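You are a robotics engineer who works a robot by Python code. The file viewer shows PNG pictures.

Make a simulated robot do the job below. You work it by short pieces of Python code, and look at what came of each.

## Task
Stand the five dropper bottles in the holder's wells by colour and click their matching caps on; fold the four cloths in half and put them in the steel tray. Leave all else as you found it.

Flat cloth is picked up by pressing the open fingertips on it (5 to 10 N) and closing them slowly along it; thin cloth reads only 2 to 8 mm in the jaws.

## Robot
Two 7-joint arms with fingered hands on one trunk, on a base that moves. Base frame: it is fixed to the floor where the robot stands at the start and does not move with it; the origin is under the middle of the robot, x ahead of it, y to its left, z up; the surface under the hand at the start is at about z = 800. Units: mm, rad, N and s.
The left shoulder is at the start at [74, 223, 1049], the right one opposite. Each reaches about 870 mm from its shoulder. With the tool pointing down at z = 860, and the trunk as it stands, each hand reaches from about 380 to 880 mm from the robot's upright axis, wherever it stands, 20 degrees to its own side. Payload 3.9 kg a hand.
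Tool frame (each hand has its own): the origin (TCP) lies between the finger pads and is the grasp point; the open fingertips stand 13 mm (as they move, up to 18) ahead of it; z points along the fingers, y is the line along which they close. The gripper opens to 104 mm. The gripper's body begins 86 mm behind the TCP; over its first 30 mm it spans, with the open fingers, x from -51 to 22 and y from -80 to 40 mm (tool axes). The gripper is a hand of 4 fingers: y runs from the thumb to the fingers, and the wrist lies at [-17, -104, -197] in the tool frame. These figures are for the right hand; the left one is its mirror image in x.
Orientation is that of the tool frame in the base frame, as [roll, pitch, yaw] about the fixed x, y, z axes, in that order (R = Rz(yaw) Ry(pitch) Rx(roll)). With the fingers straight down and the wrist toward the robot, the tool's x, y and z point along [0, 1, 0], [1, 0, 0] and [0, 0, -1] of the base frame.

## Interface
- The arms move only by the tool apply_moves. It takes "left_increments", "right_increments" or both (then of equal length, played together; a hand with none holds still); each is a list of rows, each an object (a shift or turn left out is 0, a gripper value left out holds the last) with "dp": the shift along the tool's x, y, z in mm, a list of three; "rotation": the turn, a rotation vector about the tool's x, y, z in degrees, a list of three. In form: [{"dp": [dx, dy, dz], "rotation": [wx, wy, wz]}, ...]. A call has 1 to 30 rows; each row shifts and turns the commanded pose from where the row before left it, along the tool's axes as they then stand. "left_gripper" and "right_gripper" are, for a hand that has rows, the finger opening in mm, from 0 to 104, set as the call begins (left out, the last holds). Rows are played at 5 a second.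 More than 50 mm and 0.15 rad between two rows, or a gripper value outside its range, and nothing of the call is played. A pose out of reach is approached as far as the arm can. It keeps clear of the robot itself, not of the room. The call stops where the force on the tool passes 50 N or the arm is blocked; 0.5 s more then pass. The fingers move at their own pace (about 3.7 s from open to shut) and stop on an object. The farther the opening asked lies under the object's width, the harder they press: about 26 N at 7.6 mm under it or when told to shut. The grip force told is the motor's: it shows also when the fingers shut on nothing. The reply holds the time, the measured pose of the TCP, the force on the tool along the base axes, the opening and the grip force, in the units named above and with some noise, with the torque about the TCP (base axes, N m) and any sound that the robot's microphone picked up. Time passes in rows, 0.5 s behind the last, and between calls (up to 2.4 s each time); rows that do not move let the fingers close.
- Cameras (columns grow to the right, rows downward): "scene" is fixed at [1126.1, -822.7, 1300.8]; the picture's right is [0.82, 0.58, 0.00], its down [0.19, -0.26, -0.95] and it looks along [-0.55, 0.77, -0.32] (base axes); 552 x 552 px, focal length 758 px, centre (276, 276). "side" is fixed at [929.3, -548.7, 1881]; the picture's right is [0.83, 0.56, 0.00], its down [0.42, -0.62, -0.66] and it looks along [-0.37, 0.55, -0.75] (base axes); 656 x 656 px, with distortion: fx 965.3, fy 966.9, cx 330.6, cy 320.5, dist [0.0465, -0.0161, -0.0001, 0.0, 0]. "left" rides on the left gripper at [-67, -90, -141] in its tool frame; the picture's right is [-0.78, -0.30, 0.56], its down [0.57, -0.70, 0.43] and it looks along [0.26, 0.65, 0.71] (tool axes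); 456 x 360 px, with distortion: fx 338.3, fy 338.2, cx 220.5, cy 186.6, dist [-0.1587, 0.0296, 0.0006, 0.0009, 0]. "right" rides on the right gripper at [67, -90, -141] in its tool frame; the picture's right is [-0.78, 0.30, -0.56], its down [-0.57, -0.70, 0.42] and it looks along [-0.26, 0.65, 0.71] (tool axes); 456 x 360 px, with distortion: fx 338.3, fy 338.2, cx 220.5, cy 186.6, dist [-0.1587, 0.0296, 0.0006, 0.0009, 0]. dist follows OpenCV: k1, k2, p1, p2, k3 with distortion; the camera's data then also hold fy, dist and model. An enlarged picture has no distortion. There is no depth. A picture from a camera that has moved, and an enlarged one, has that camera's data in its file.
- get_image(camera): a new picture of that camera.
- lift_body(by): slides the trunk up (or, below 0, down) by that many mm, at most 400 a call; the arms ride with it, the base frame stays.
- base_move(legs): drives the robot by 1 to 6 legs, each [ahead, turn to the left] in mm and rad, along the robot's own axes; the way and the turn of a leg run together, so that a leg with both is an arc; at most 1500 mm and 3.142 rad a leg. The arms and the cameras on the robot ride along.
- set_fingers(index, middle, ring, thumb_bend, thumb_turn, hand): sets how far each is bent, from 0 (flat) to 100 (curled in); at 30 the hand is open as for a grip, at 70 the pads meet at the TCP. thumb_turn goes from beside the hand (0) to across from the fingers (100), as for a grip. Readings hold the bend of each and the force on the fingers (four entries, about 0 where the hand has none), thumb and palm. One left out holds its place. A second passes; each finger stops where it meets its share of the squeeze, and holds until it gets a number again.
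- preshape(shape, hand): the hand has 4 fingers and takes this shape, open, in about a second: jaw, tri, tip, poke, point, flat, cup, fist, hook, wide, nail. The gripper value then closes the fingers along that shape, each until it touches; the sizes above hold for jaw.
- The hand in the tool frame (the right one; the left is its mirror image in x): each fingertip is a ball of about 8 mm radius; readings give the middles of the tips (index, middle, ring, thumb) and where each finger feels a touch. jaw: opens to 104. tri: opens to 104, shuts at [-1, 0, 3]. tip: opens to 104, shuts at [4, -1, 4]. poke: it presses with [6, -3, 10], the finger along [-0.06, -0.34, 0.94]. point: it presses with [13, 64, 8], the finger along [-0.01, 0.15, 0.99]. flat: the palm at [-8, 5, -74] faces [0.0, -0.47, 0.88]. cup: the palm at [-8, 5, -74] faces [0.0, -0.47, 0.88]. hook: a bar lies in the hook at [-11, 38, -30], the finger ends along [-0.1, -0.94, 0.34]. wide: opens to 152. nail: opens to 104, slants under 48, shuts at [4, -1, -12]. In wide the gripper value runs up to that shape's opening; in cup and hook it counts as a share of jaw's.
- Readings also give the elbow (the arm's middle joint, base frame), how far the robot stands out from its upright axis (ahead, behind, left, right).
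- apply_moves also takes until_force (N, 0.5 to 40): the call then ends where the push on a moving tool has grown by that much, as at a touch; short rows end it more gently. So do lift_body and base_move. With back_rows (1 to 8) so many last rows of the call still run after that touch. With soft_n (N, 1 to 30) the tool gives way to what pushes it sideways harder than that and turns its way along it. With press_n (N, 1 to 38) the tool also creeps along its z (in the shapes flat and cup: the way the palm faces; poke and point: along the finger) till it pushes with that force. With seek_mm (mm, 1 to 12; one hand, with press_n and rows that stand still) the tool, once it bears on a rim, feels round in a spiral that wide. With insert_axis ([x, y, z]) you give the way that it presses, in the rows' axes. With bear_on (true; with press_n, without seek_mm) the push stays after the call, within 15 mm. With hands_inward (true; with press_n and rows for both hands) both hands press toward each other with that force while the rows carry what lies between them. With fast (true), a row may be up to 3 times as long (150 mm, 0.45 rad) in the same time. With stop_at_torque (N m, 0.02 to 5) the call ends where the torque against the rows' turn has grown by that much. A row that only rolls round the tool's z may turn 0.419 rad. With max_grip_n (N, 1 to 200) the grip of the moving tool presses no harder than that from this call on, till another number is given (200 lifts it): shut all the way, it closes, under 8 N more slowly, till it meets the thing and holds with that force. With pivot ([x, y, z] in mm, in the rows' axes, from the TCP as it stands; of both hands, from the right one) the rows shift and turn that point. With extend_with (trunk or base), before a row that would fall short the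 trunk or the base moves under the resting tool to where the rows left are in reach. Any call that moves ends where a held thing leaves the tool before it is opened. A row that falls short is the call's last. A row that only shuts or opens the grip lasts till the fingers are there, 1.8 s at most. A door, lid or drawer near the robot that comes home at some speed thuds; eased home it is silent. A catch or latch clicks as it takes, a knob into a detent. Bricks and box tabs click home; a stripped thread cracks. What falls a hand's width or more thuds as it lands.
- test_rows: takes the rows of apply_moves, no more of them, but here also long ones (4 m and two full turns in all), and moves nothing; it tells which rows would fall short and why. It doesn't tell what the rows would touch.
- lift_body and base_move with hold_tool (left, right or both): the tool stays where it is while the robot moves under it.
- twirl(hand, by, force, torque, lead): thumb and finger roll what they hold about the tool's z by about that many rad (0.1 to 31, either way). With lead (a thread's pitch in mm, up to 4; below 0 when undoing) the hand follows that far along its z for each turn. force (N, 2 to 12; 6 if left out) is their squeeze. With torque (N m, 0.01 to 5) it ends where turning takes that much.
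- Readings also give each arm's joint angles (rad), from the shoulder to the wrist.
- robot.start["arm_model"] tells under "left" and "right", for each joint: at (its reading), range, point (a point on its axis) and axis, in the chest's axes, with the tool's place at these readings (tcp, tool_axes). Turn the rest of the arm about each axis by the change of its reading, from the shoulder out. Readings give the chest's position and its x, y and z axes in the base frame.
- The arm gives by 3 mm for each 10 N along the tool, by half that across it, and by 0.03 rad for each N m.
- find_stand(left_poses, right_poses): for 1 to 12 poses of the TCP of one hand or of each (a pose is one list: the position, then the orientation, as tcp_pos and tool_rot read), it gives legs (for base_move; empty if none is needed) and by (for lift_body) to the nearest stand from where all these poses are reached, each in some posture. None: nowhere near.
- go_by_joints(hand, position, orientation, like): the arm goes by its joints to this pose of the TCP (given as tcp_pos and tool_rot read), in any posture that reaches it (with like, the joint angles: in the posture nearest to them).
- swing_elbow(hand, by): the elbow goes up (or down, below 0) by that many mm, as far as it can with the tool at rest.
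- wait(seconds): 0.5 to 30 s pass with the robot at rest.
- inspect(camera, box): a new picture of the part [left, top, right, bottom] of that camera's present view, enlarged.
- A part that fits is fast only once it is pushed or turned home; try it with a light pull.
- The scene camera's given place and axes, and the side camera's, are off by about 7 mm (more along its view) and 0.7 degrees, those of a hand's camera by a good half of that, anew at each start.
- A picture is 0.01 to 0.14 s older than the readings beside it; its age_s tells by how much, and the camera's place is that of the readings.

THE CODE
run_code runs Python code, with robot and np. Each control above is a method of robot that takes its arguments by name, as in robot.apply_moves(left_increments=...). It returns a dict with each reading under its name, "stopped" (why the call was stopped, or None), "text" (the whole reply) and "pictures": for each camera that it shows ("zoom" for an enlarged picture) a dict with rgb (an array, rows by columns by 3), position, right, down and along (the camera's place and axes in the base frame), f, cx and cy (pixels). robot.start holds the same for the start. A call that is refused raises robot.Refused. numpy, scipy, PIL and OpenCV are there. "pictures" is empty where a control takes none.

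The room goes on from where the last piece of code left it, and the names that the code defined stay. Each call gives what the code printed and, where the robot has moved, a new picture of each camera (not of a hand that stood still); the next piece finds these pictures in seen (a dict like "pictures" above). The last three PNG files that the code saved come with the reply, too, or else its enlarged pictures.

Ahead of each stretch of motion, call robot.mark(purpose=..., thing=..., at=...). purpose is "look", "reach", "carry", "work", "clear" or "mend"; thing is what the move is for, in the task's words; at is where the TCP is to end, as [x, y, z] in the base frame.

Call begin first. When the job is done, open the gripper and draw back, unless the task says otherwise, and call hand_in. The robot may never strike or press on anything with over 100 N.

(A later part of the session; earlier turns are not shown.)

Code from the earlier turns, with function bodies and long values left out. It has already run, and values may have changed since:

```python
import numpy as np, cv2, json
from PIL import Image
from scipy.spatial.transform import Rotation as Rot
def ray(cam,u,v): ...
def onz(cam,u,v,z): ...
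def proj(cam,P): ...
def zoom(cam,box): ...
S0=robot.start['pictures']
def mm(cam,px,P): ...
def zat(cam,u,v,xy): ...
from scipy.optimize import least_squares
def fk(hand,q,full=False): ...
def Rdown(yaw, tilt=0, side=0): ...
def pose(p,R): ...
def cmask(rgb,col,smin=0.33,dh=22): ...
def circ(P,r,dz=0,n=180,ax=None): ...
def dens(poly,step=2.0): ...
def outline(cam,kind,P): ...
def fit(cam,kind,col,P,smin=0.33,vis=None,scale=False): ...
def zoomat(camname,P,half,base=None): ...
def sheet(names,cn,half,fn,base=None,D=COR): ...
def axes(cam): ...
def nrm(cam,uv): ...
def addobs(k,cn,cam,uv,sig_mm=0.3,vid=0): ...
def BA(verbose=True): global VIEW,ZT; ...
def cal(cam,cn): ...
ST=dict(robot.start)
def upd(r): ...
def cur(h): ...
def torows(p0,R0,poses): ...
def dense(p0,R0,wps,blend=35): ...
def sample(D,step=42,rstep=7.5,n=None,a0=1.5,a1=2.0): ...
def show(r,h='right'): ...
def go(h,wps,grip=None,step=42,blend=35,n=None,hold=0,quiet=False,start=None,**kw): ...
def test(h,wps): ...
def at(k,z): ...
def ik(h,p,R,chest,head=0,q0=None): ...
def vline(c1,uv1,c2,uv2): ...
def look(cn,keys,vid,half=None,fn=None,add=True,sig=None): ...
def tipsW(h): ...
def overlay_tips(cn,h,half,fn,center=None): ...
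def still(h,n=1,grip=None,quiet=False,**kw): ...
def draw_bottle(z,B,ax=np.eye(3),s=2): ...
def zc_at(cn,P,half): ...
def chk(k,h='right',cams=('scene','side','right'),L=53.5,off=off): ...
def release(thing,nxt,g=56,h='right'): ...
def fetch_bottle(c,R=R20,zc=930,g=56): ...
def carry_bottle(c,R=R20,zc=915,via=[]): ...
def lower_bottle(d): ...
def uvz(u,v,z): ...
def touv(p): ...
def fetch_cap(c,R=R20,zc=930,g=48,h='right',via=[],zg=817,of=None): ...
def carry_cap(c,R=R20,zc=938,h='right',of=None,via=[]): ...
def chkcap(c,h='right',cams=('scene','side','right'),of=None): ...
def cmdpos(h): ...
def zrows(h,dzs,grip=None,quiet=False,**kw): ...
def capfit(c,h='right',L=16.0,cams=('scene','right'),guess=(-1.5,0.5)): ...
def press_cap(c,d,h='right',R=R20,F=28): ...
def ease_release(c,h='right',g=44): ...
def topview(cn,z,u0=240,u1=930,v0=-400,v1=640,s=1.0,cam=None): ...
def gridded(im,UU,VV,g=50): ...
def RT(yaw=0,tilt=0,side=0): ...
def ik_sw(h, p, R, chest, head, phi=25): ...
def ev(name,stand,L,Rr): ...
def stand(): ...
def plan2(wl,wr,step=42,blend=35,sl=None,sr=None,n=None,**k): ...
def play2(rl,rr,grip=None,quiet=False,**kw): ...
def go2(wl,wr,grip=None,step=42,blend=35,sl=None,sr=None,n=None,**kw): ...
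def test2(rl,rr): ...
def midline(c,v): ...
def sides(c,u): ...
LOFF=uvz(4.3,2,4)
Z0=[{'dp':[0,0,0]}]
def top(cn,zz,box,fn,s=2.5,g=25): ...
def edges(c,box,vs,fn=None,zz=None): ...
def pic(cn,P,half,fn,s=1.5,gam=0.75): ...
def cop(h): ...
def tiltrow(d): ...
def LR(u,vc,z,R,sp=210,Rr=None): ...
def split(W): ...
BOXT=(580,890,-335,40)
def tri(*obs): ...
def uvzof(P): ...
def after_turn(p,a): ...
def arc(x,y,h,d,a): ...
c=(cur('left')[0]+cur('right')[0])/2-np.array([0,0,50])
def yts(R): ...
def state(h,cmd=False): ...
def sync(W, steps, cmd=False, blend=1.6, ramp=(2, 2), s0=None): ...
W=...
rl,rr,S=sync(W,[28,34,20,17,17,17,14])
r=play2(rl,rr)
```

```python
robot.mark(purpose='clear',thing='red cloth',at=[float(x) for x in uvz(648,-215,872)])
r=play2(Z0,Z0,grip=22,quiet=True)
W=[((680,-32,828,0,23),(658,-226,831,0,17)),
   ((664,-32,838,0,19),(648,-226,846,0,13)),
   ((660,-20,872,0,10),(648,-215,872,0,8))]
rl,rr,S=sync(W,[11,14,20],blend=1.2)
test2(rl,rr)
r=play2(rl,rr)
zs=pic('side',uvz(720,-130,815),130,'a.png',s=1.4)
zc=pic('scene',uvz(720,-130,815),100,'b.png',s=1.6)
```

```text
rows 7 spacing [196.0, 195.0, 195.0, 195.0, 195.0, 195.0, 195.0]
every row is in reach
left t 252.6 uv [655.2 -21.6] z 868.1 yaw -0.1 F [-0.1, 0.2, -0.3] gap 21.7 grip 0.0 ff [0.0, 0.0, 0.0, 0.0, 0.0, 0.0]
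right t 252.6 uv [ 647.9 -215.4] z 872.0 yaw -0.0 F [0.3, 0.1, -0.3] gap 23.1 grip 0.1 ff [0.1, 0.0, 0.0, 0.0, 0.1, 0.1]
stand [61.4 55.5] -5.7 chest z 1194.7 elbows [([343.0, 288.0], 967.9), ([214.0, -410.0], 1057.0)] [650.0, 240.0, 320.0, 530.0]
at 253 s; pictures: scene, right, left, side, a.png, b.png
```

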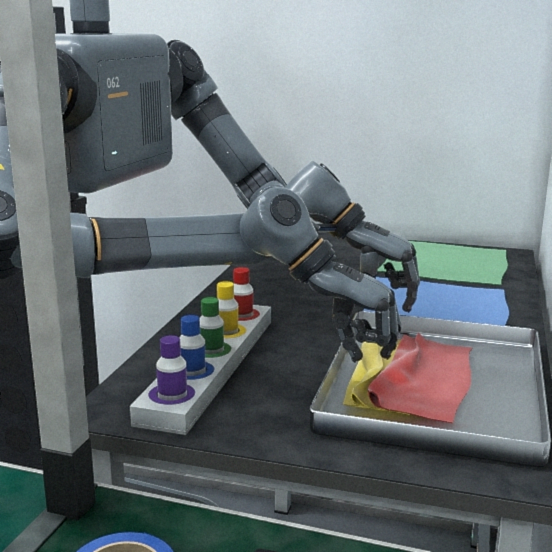

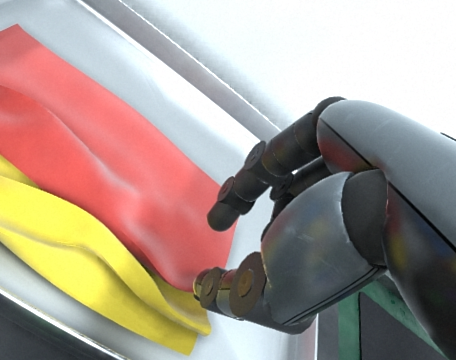

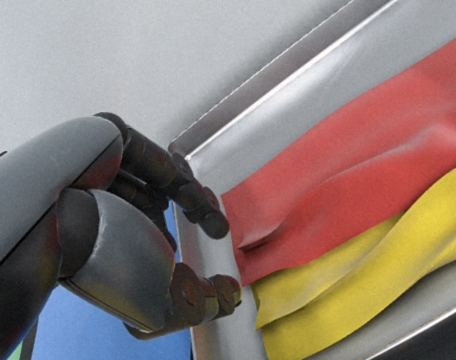

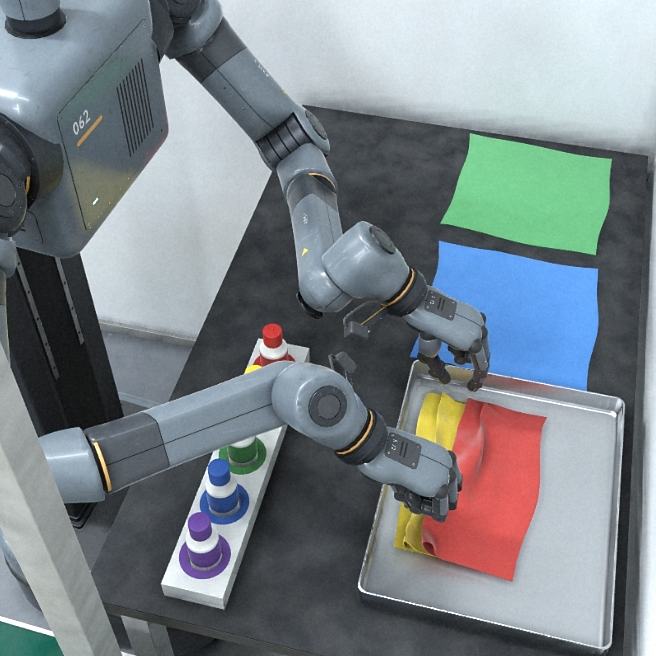

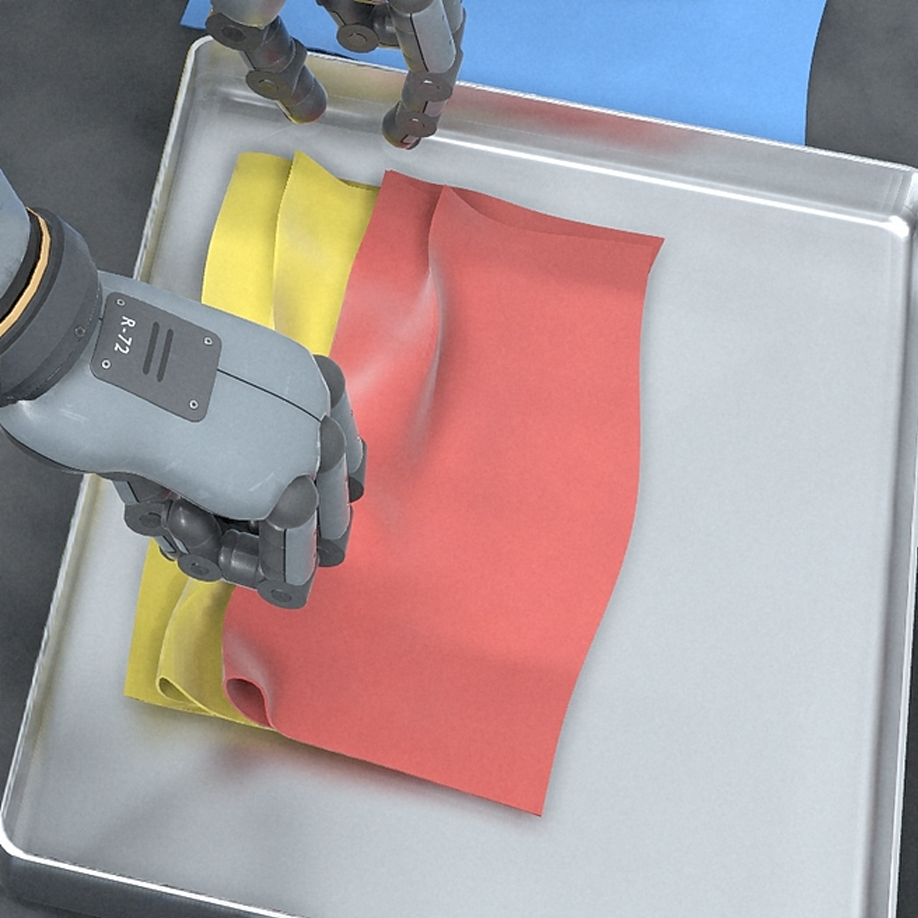

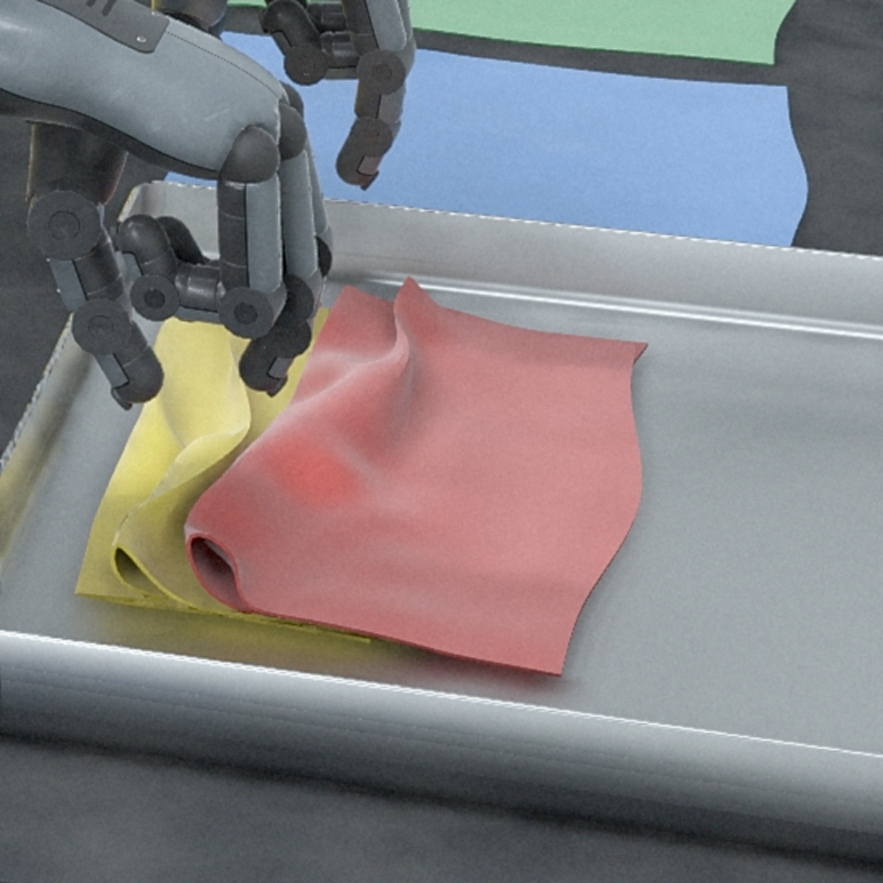

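```python
BOXB=(560,860,30,330)
im,UU,VV=topview('side',802,*BOXB,2.5,cal(S0['side'],'side'))
m=cmask(im,'blue',0.3)
for v in (62,70,80,90,100,180,270,280,290,300):
    s=UU[m&(np.abs(VV-v)<0.5)]; print(v,(s.min().round(1),s.max().round(1),((s.min()+s.max())/2).round(1)) if len(s) else None)
for u in (670,690,706,720,740):
    s=VV[m&(np.abs(UU-u)<0.5)]; print('u',u,s.min().round(1),s.max().round(1))
Image.fromarray(gridded(im,UU,VV,25)).save('a.png')
edges('blue',BOXB,[70,85,180,280,295],'b.png')
```

```text
62 (np.float64(578.0), np.float64(833.6), np.float64(705.8))
70 (np.float64(578.4), np.float64(832.8), np.float64(705.6))
80 (np.float64(579.2), np.float64(832.4), np.float64(705.8))
90 (np.float64(580.4), np.float64(832.4), np.float64(706.4))
100 (np.float64(582.0), np.float64(832.8), np.float64(707.4))
180 (np.float64(582.8), np.float64(841.2), np.float64(712.0))
270 (np.float64(583.2), np.float64(834.4), np.float64(708.8))
280 (np.float64(581.2), np.float64(834.0), np.float64(707.6))
290 (np.float64(579.6), np.float64(834.0), np.float64(706.8))
300 (np.float64(578.0), np.float64(833.6), np.float64(705.8))
u 670 58.0 311.2
u 690 58.0 310.0
u 706 58.4 308.4
u 720 58.0 307.2
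u 740 58.4 305.6
[(70, 580.0, 832.0), (85, 581.5, 831.5), (180, 645.5, 840.0), (280, 583.0, 833.0), (295, 581.0, 832.5)]
at 253 s; pictures: a.png, b.png
```

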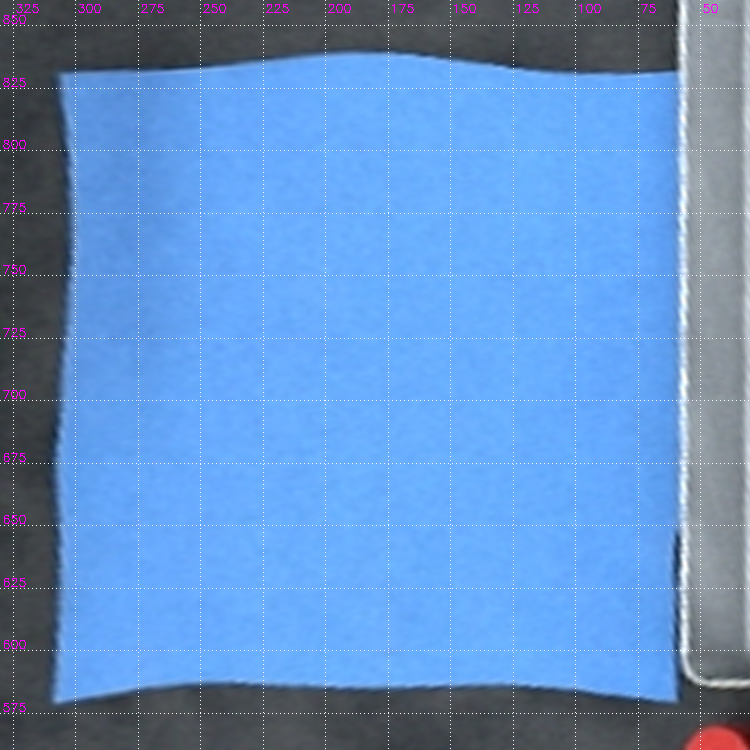

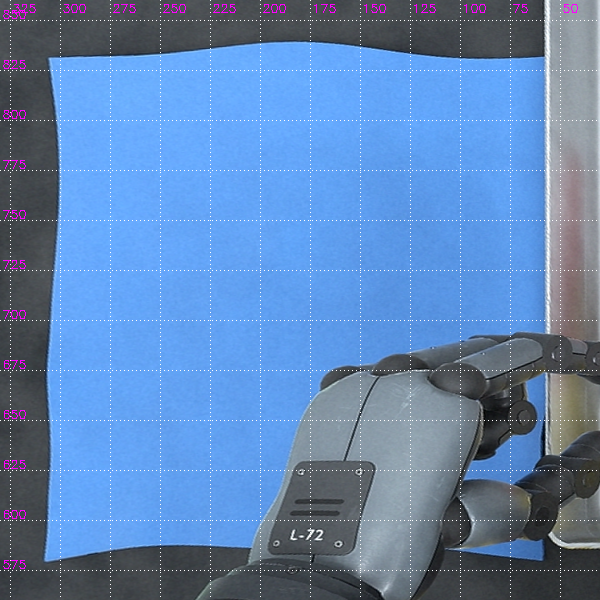

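```python
robot.mark(purpose='reach',thing='blue cloth',at=[float(x) for x in uvz(707,76,813)])
W=[((690,200,874,0,3),(682,-5,874,0,3)),
   ((706,283,856,0,-0.7),(704,72,860,0,-0.8)),
   ((708,289,818,0,-0.7),(707,76,818,0,-0.8))]
rl,rr,S=sync(W,[42,36,17],blend=1.6)
print(S[:,[0,1,2,6,7,8]].round()); test2(rl,rr)
r=play2(rl,rr,grip=48)
overlay_tips('side','left',40,'a.png'); overlay_tips('side','right',40,'b.png')
im,UU,VV=top('side',812,BOXT,'c.png',s=2.2)
```

```text
rows 12 spacing [197.0, 198.0, 200.0, 201.0, 203.0, 205.0, 207.0, 209.0, 211.0, 212.0, 213.0, 213.0]
[[ 661.   -7.  872.  650. -203.  872.]
 [ 666.   29.  873.  655. -169.  872.]
 [ 672.   69.  873.  662. -130.  873.]
 [ 678.  110.  873.  668.  -91.  873.]
 [ 683.  151.  874.  674.  -52.  874.]
 [ 689.  191.  873.  681.  -14.  873.]
 [ 695.  227.  868.  689.   20.  869.]
 [ 702.  261.  861.  698.   51.  864.]
 [ 706.  281.  850.  704.   70.  853.]
 [ 707.  286.  836.  706.   74.  838.]
 [ 708.  288.  823.  707.   75.  823.]
 [ 708.  289.  818.  707.   76.  818.]]
every row is in reach
left t 255.4 uv [702.  287.2] z 814.8 yaw 0.3 F [0.1, 0.1, -0.1] gap 46.5 grip 0.0 ff [0.0, 0.0, 0.0, 0.0, 0.0, 0.0]
right t 255.4 uv [707.   76.2] z 816.9 yaw -0.1 F [0.3, 0.7, 0.0] gap 46.9 grip 0.1 ff [0.0, 0.1, 0.1, 0.0, 0.1, 0.0]
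stand [61.4 55.5] -5.7 chest z 1194.6 elbows [([282.0, 447.0], 997.0), ([361.0, -188.0], 1028.2)] [700.0, 240.0, 490.0, 300.0]
at 255 s; pictures: scene, right, left, side, a.png, b.png, c.png
```

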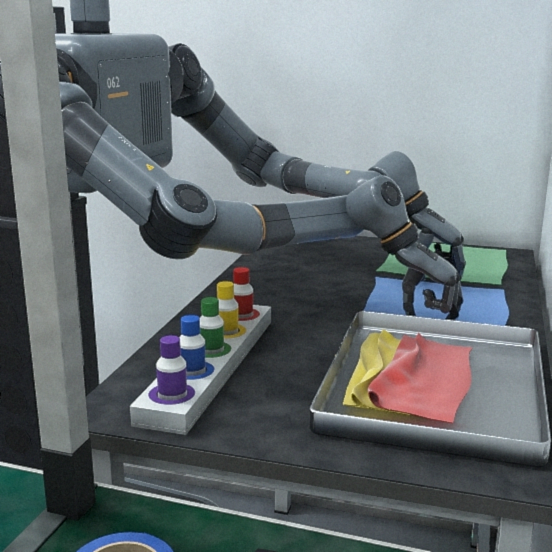

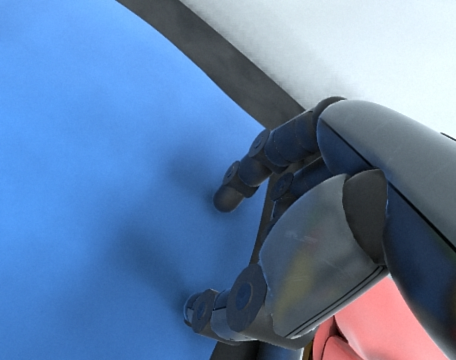

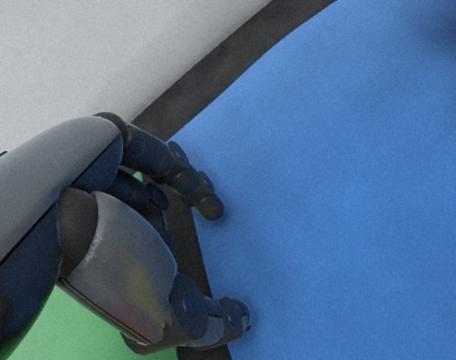

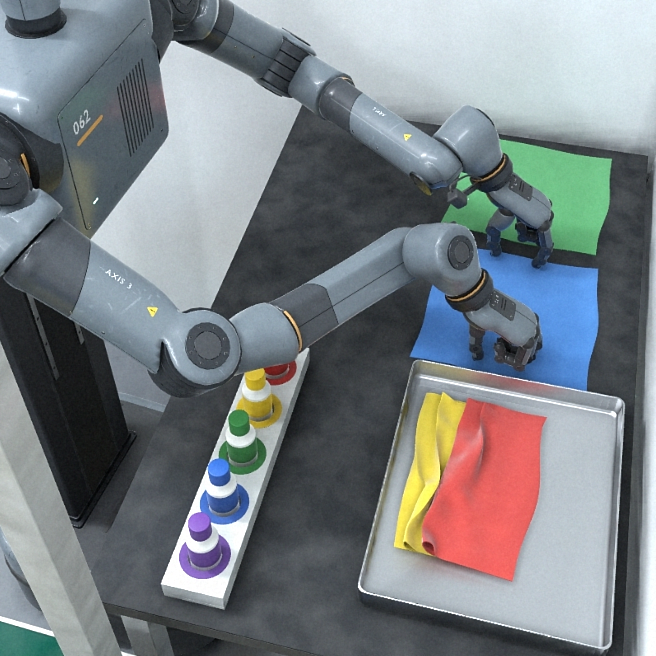

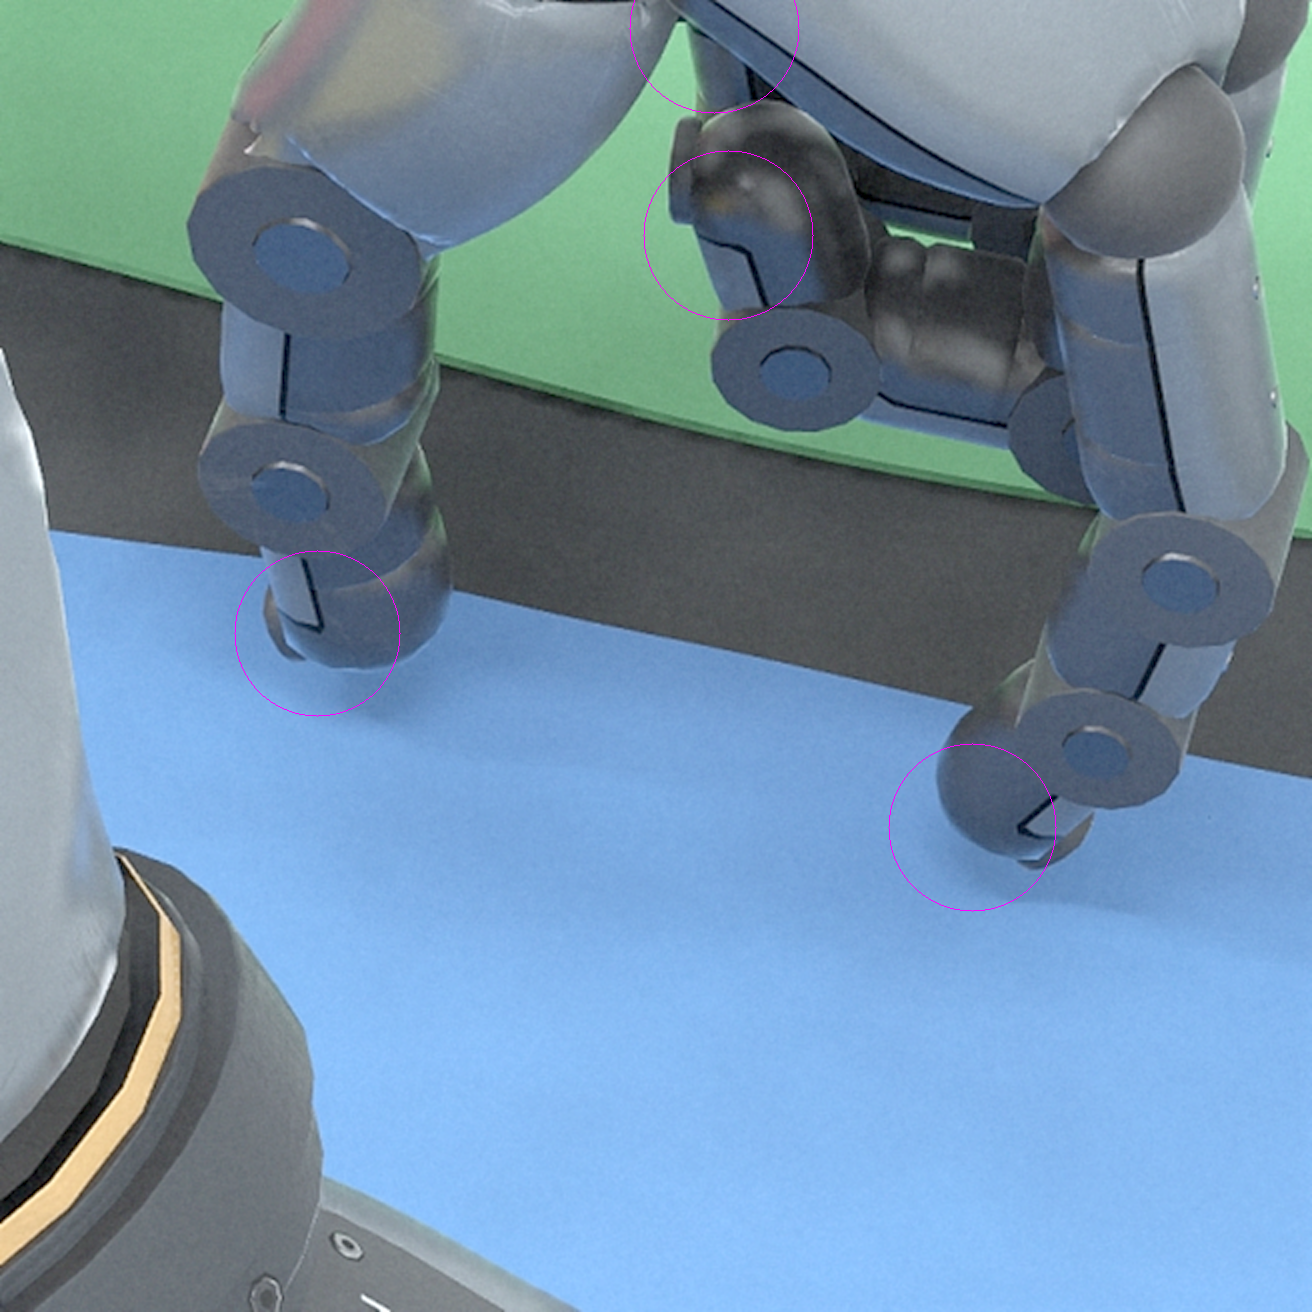

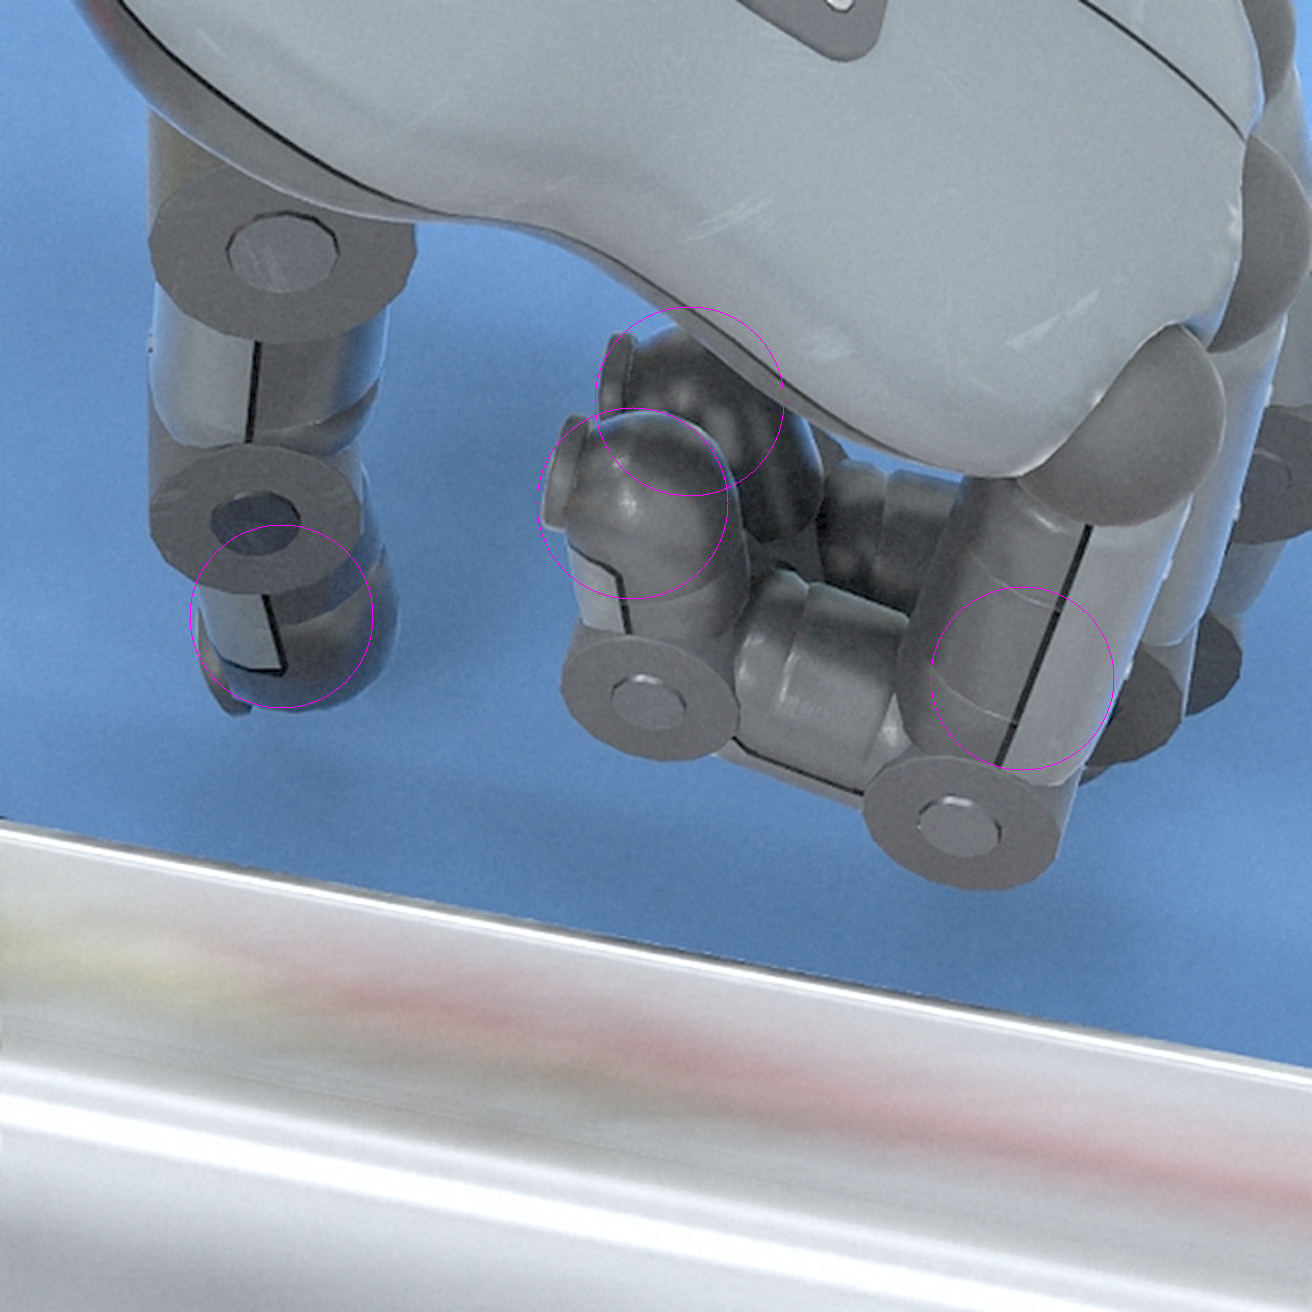

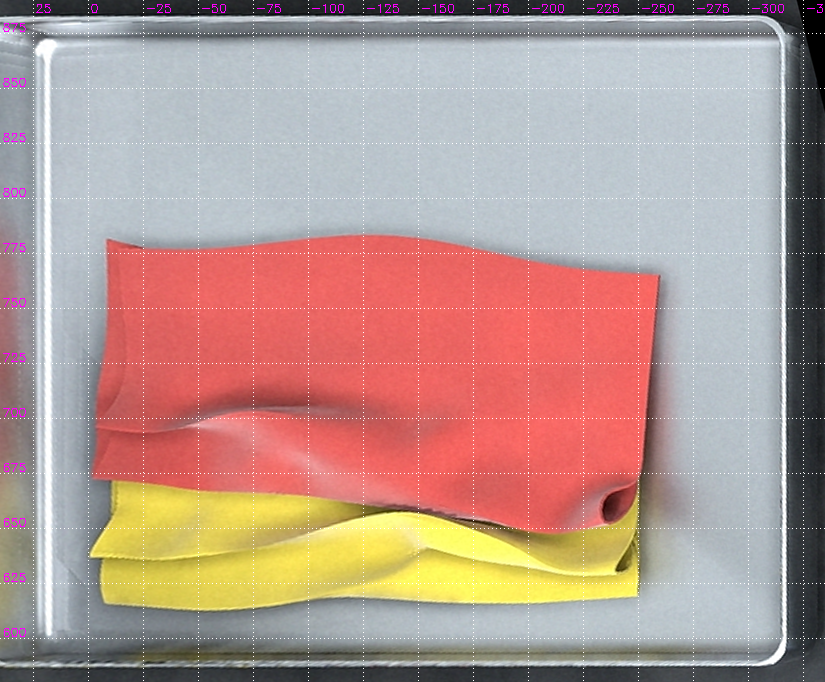

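```python
r=play2([{'dp':[0,1.8,0]}]+Z0*2,[{'dp':[0,-1.8,0]}]+Z0*2,press_n=11)
print(cop('left'),cop('right'),state('left').round(1),state('right').round(1))
for k in range(3):
    cl,cr=cop('left'),cop('right')
    f=lambda c: 0 if -10<c<20 else (0.55 if c>0 else -0.55)
    if f(cl)==0 and f(cr)==0: break
    r=play2(tiltrow(f(cl))+Z0*2,tiltrow(f(cr))+Z0*2,press_n=11,quiet=True)
    print(cop('left'),cop('right'),state('left').round(1),state('right').round(1))
print(ST['left_fingertips'],ST['right_fingertips'])
```

```text
left t 256.3 uv [703.9 287.9] z 809.4 yaw 0.3 F [-0.4, 0.6, 8.5] gap 46.5 grip 0.0 ff [0.0, 0.0, 0.1, 0.0, 0.0, 0.0]
right t 256.3 uv [704.7  76.2] z 812.7 yaw -0.1 F [1.5, -0.7, 10.2] gap 47.9 grip 0.1 ff [0.0, 0.1, 0.0, 0.0, 0.0, 0.0]
stand [61.4 55.5] -5.7 chest z 1194.8 elbows [([282.0, 443.0], 995.0), ([358.0, -187.0], 1026.1)] [690.0, 240.0, 480.0, 300.0]
12.5 15.1 [708.2 289.9 813.4   0.3  -0.1   0.5] [704.7  76.2 812.7  -0.1  -0.3  -0.1]
[[-10.2, 29.7, 3.8], [11.8, -2.8, -45.5], [30.3, -7.7, -54.0], [-0.5, -33.1, 3.0]] [[9.7, 31.7, 4.0], [-10.4, -3.3, -46.2], [-30.0, -6.7, -54.4], [-0.2, -33.0, 3.3]]
at 256 s; pictures: scene, right, left, side
```

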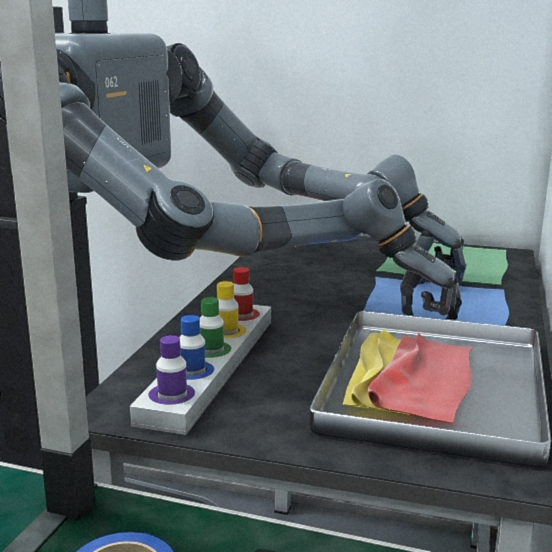

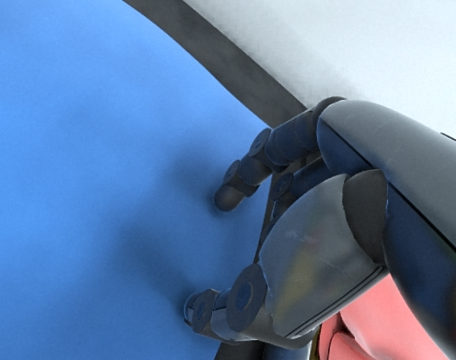

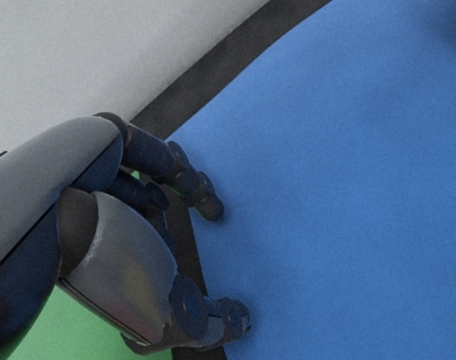

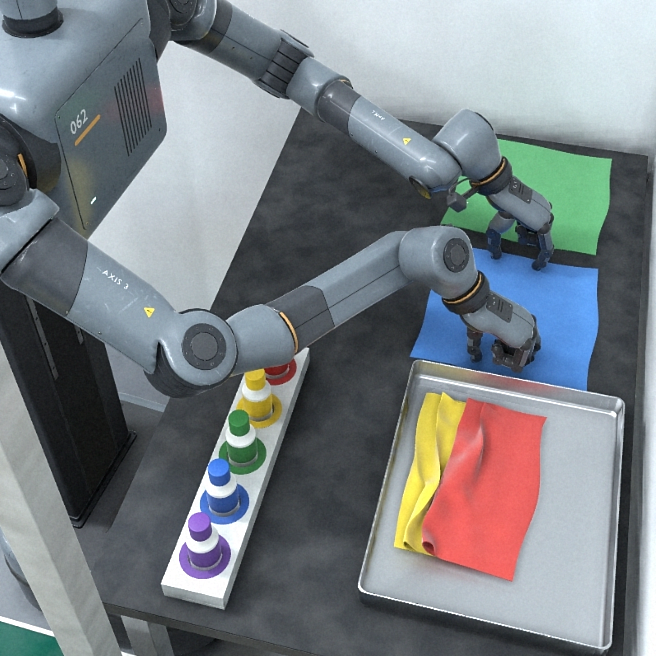

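```python
r=play2(Z0*2,Z0*2,grip=0,press_n=11,max_grip_n=18)
print(ST['left_fingertips'],ST['right_fingertips'])
print(cop('left'),cop('right'))
pic('side',uvz(707,185,810),120,'a.png',s=1.5)
pic('left',cur('left')[0]+np.array([0,0,-3]),70,'b.png',s=1.5,gam=0.6)
pic('right',cur('right')[0]+np.array([0,0,-3]),70,'c.png',s=1.5,gam=0.6)
```

```text
left t 259.2 uv [703.  286.9] z 807.8 yaw 0.3 F [-2.5, -2.0, 10.4] gap 13.6 grip 18.0 ff [0.1, 0.0, 0.1, 0.0, 0.0, 0.0]
right t 259.2 uv [704.7  76.5] z 811.4 yaw 0.0 F [1.8, 0.4, 12.5] gap 14.3 grip 17.6 ff [0.0, 0.0, 0.0, 0.1, 0.1, 0.0]
stand [61.4 55.5] -5.7 chest z 1194.5 elbows [([282.0, 442.0], 995.1), ([358.0, -187.0], 1025.1)] [680.0, 240.0, 480.0, 300.0]
[[-7.6, 4.4, 1.0], [10.9, -0.8, -57.1], [31.0, -4.3, -63.8], [-0.3, -9.5, 0.5]] [[7.0, 11.3, 2.3], [-10.6, -2.3, -57.5], [-29.8, -4.5, -64.2], [0.7, -3.3, -1.0]]
5.0 12.3
at 259 s; pictures: scene, right, left, side, a.png, b.png, c.png
```

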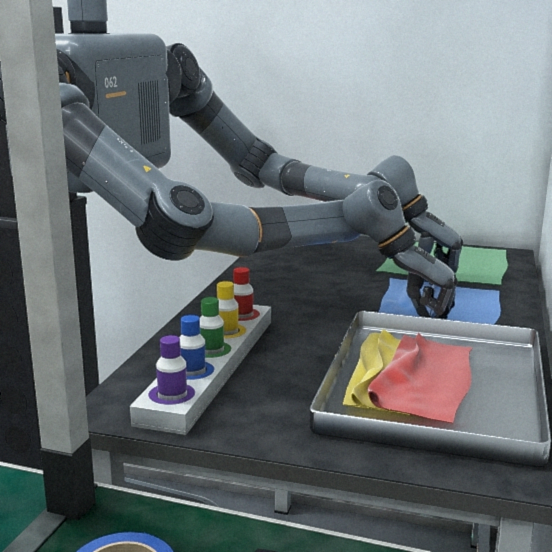

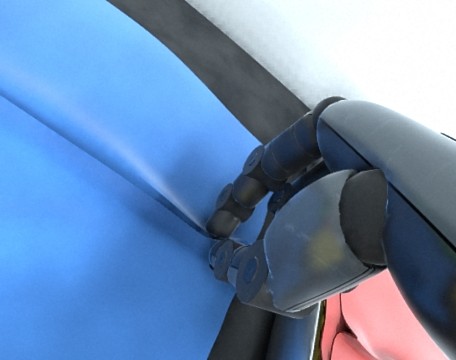

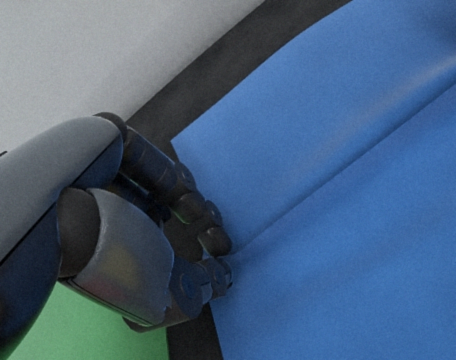

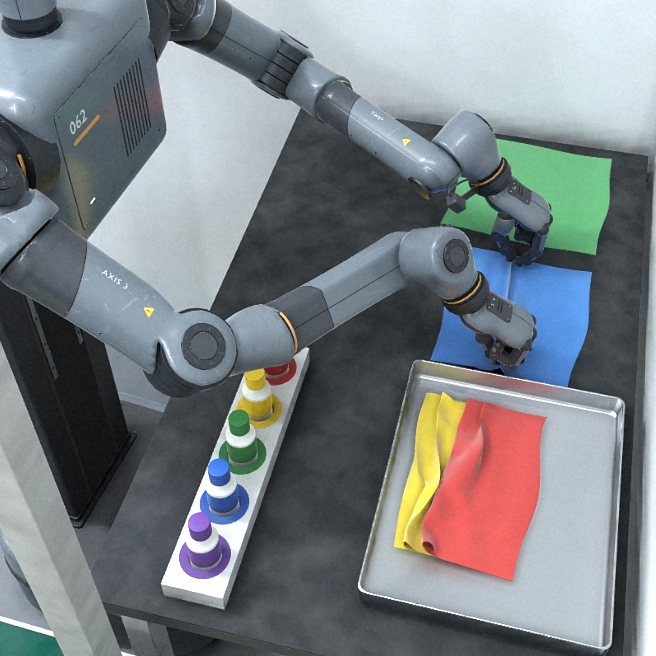

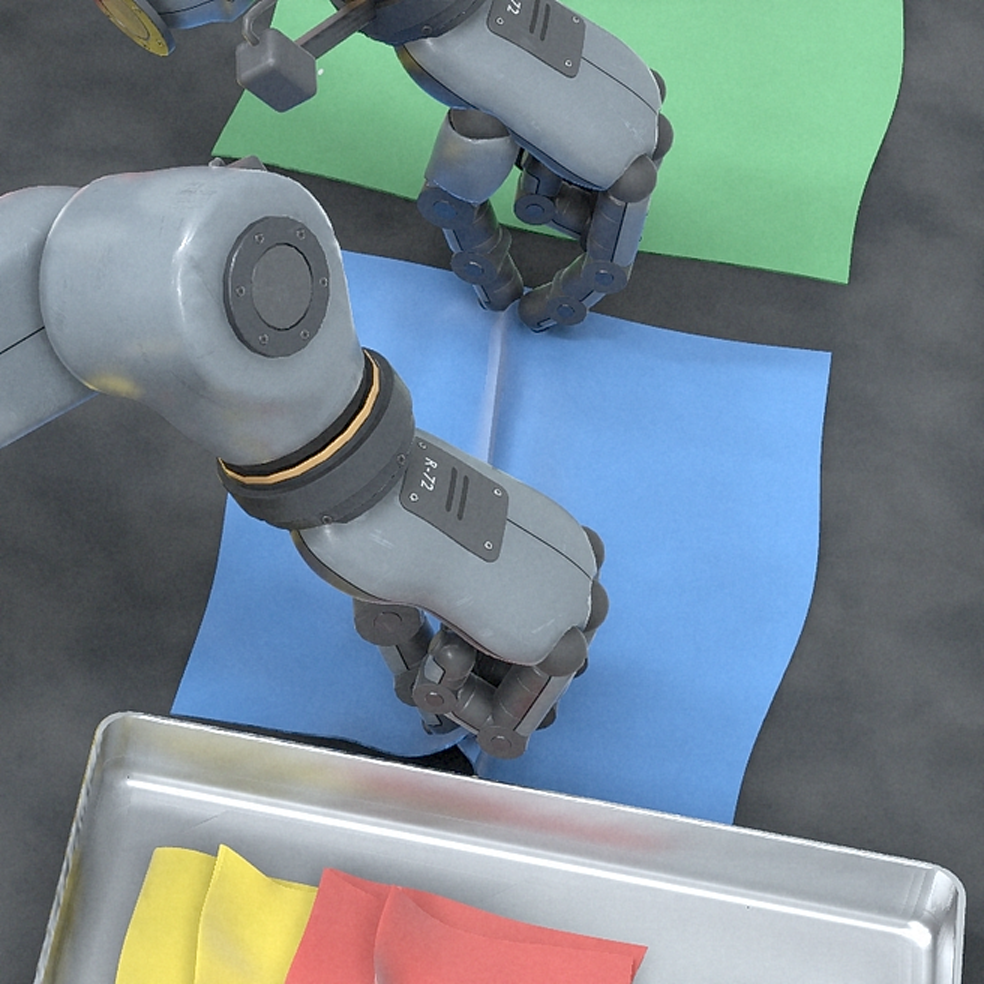

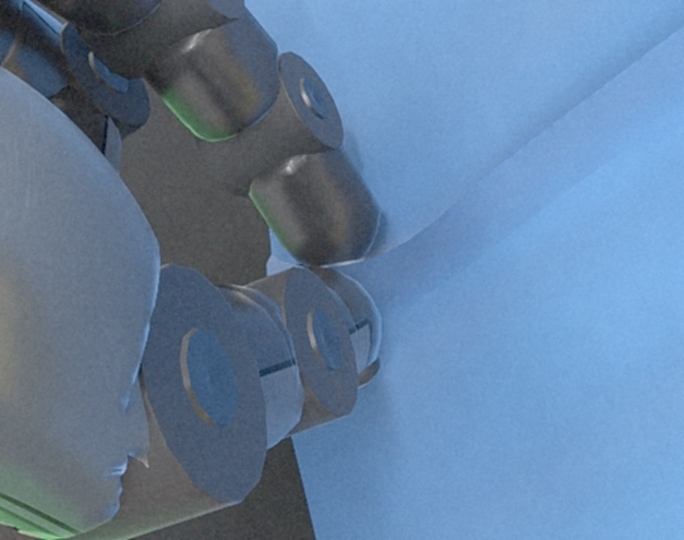

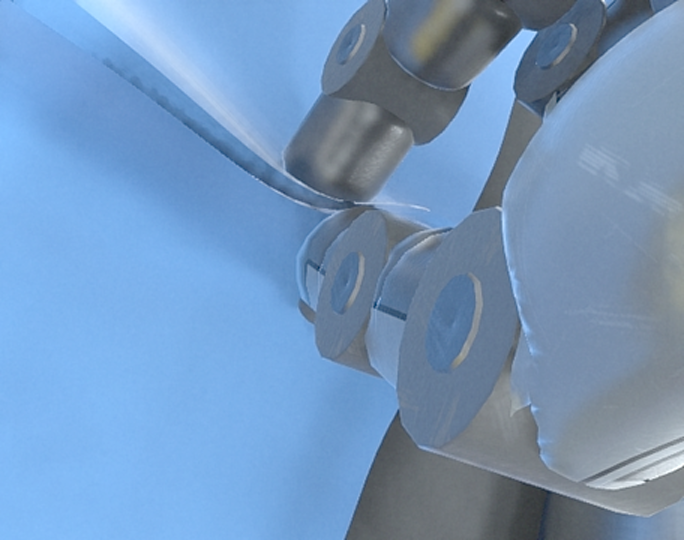

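```python
robot.mark(purpose='work',thing='blue cloth',at=[float(x) for x in uvz(707,78,860)])
print(state('left',True).round(1),state('right',True).round(1))
W=[((707,288,822,0,-0.5),(706,77,822,0,-0.5)),((707,287,858,0,0),(707,78,858,0,0))]
rl,rr,S=sync(W,[6,12],cmd=True,blend=1.0)
r=play2(rl,rr)
print(ST['left_fingertips'],ST['right_fingertips'])
pic('side',uvz(707,185,830),120,'a.png',s=1.5)
pic('scene',uvz(707,185,830),80,'b.png',s=1.6)
```

```text
[708.1 290.  803.8   0.3  -0.3   0.5] [704.9  76.3 802.7   0.   -0.3  -0. ]
rows 8 spacing [213.0, 213.0, 212.0, 211.0, 210.0, 210.0, 209.0, 209.0]
left t 261.5 uv [703.6 285.2] z 853.8 yaw 0.0 F [0.1, -0.6, 0.2] gap 4.2 grip 18.1 ff [0.1, 0.0, 0.0, 0.0, 0.1, 0.0]
right t 261.5 uv [707.7  78.9] z 857.7 yaw 0.0 F [0.0, 0.8, -0.4] gap 10.1 grip 18.2 ff [0.1, 0.0, 0.0, 0.0, 0.1, 0.1]
stand [61.4 55.5] -5.7 chest z 1194.5 elbows [([288.0, 452.0], 1005.9), ([365.0, -191.0], 1036.0)] [690.0, 240.0, 500.0, 300.0]
[[-7.5, 4.4, 1.7], [10.9, -0.8, -57.1], [31.0, -4.3, -63.8], [1.9, -6.7, 0.8]] [[7.9, 11.2, 2.4], [-10.6, -2.3, -57.5], [-29.8, -4.5, -64.2], [-0.9, -3.3, -0.1]]
at 261 s; pictures: scene, right, left, side, a.png, b.png
```

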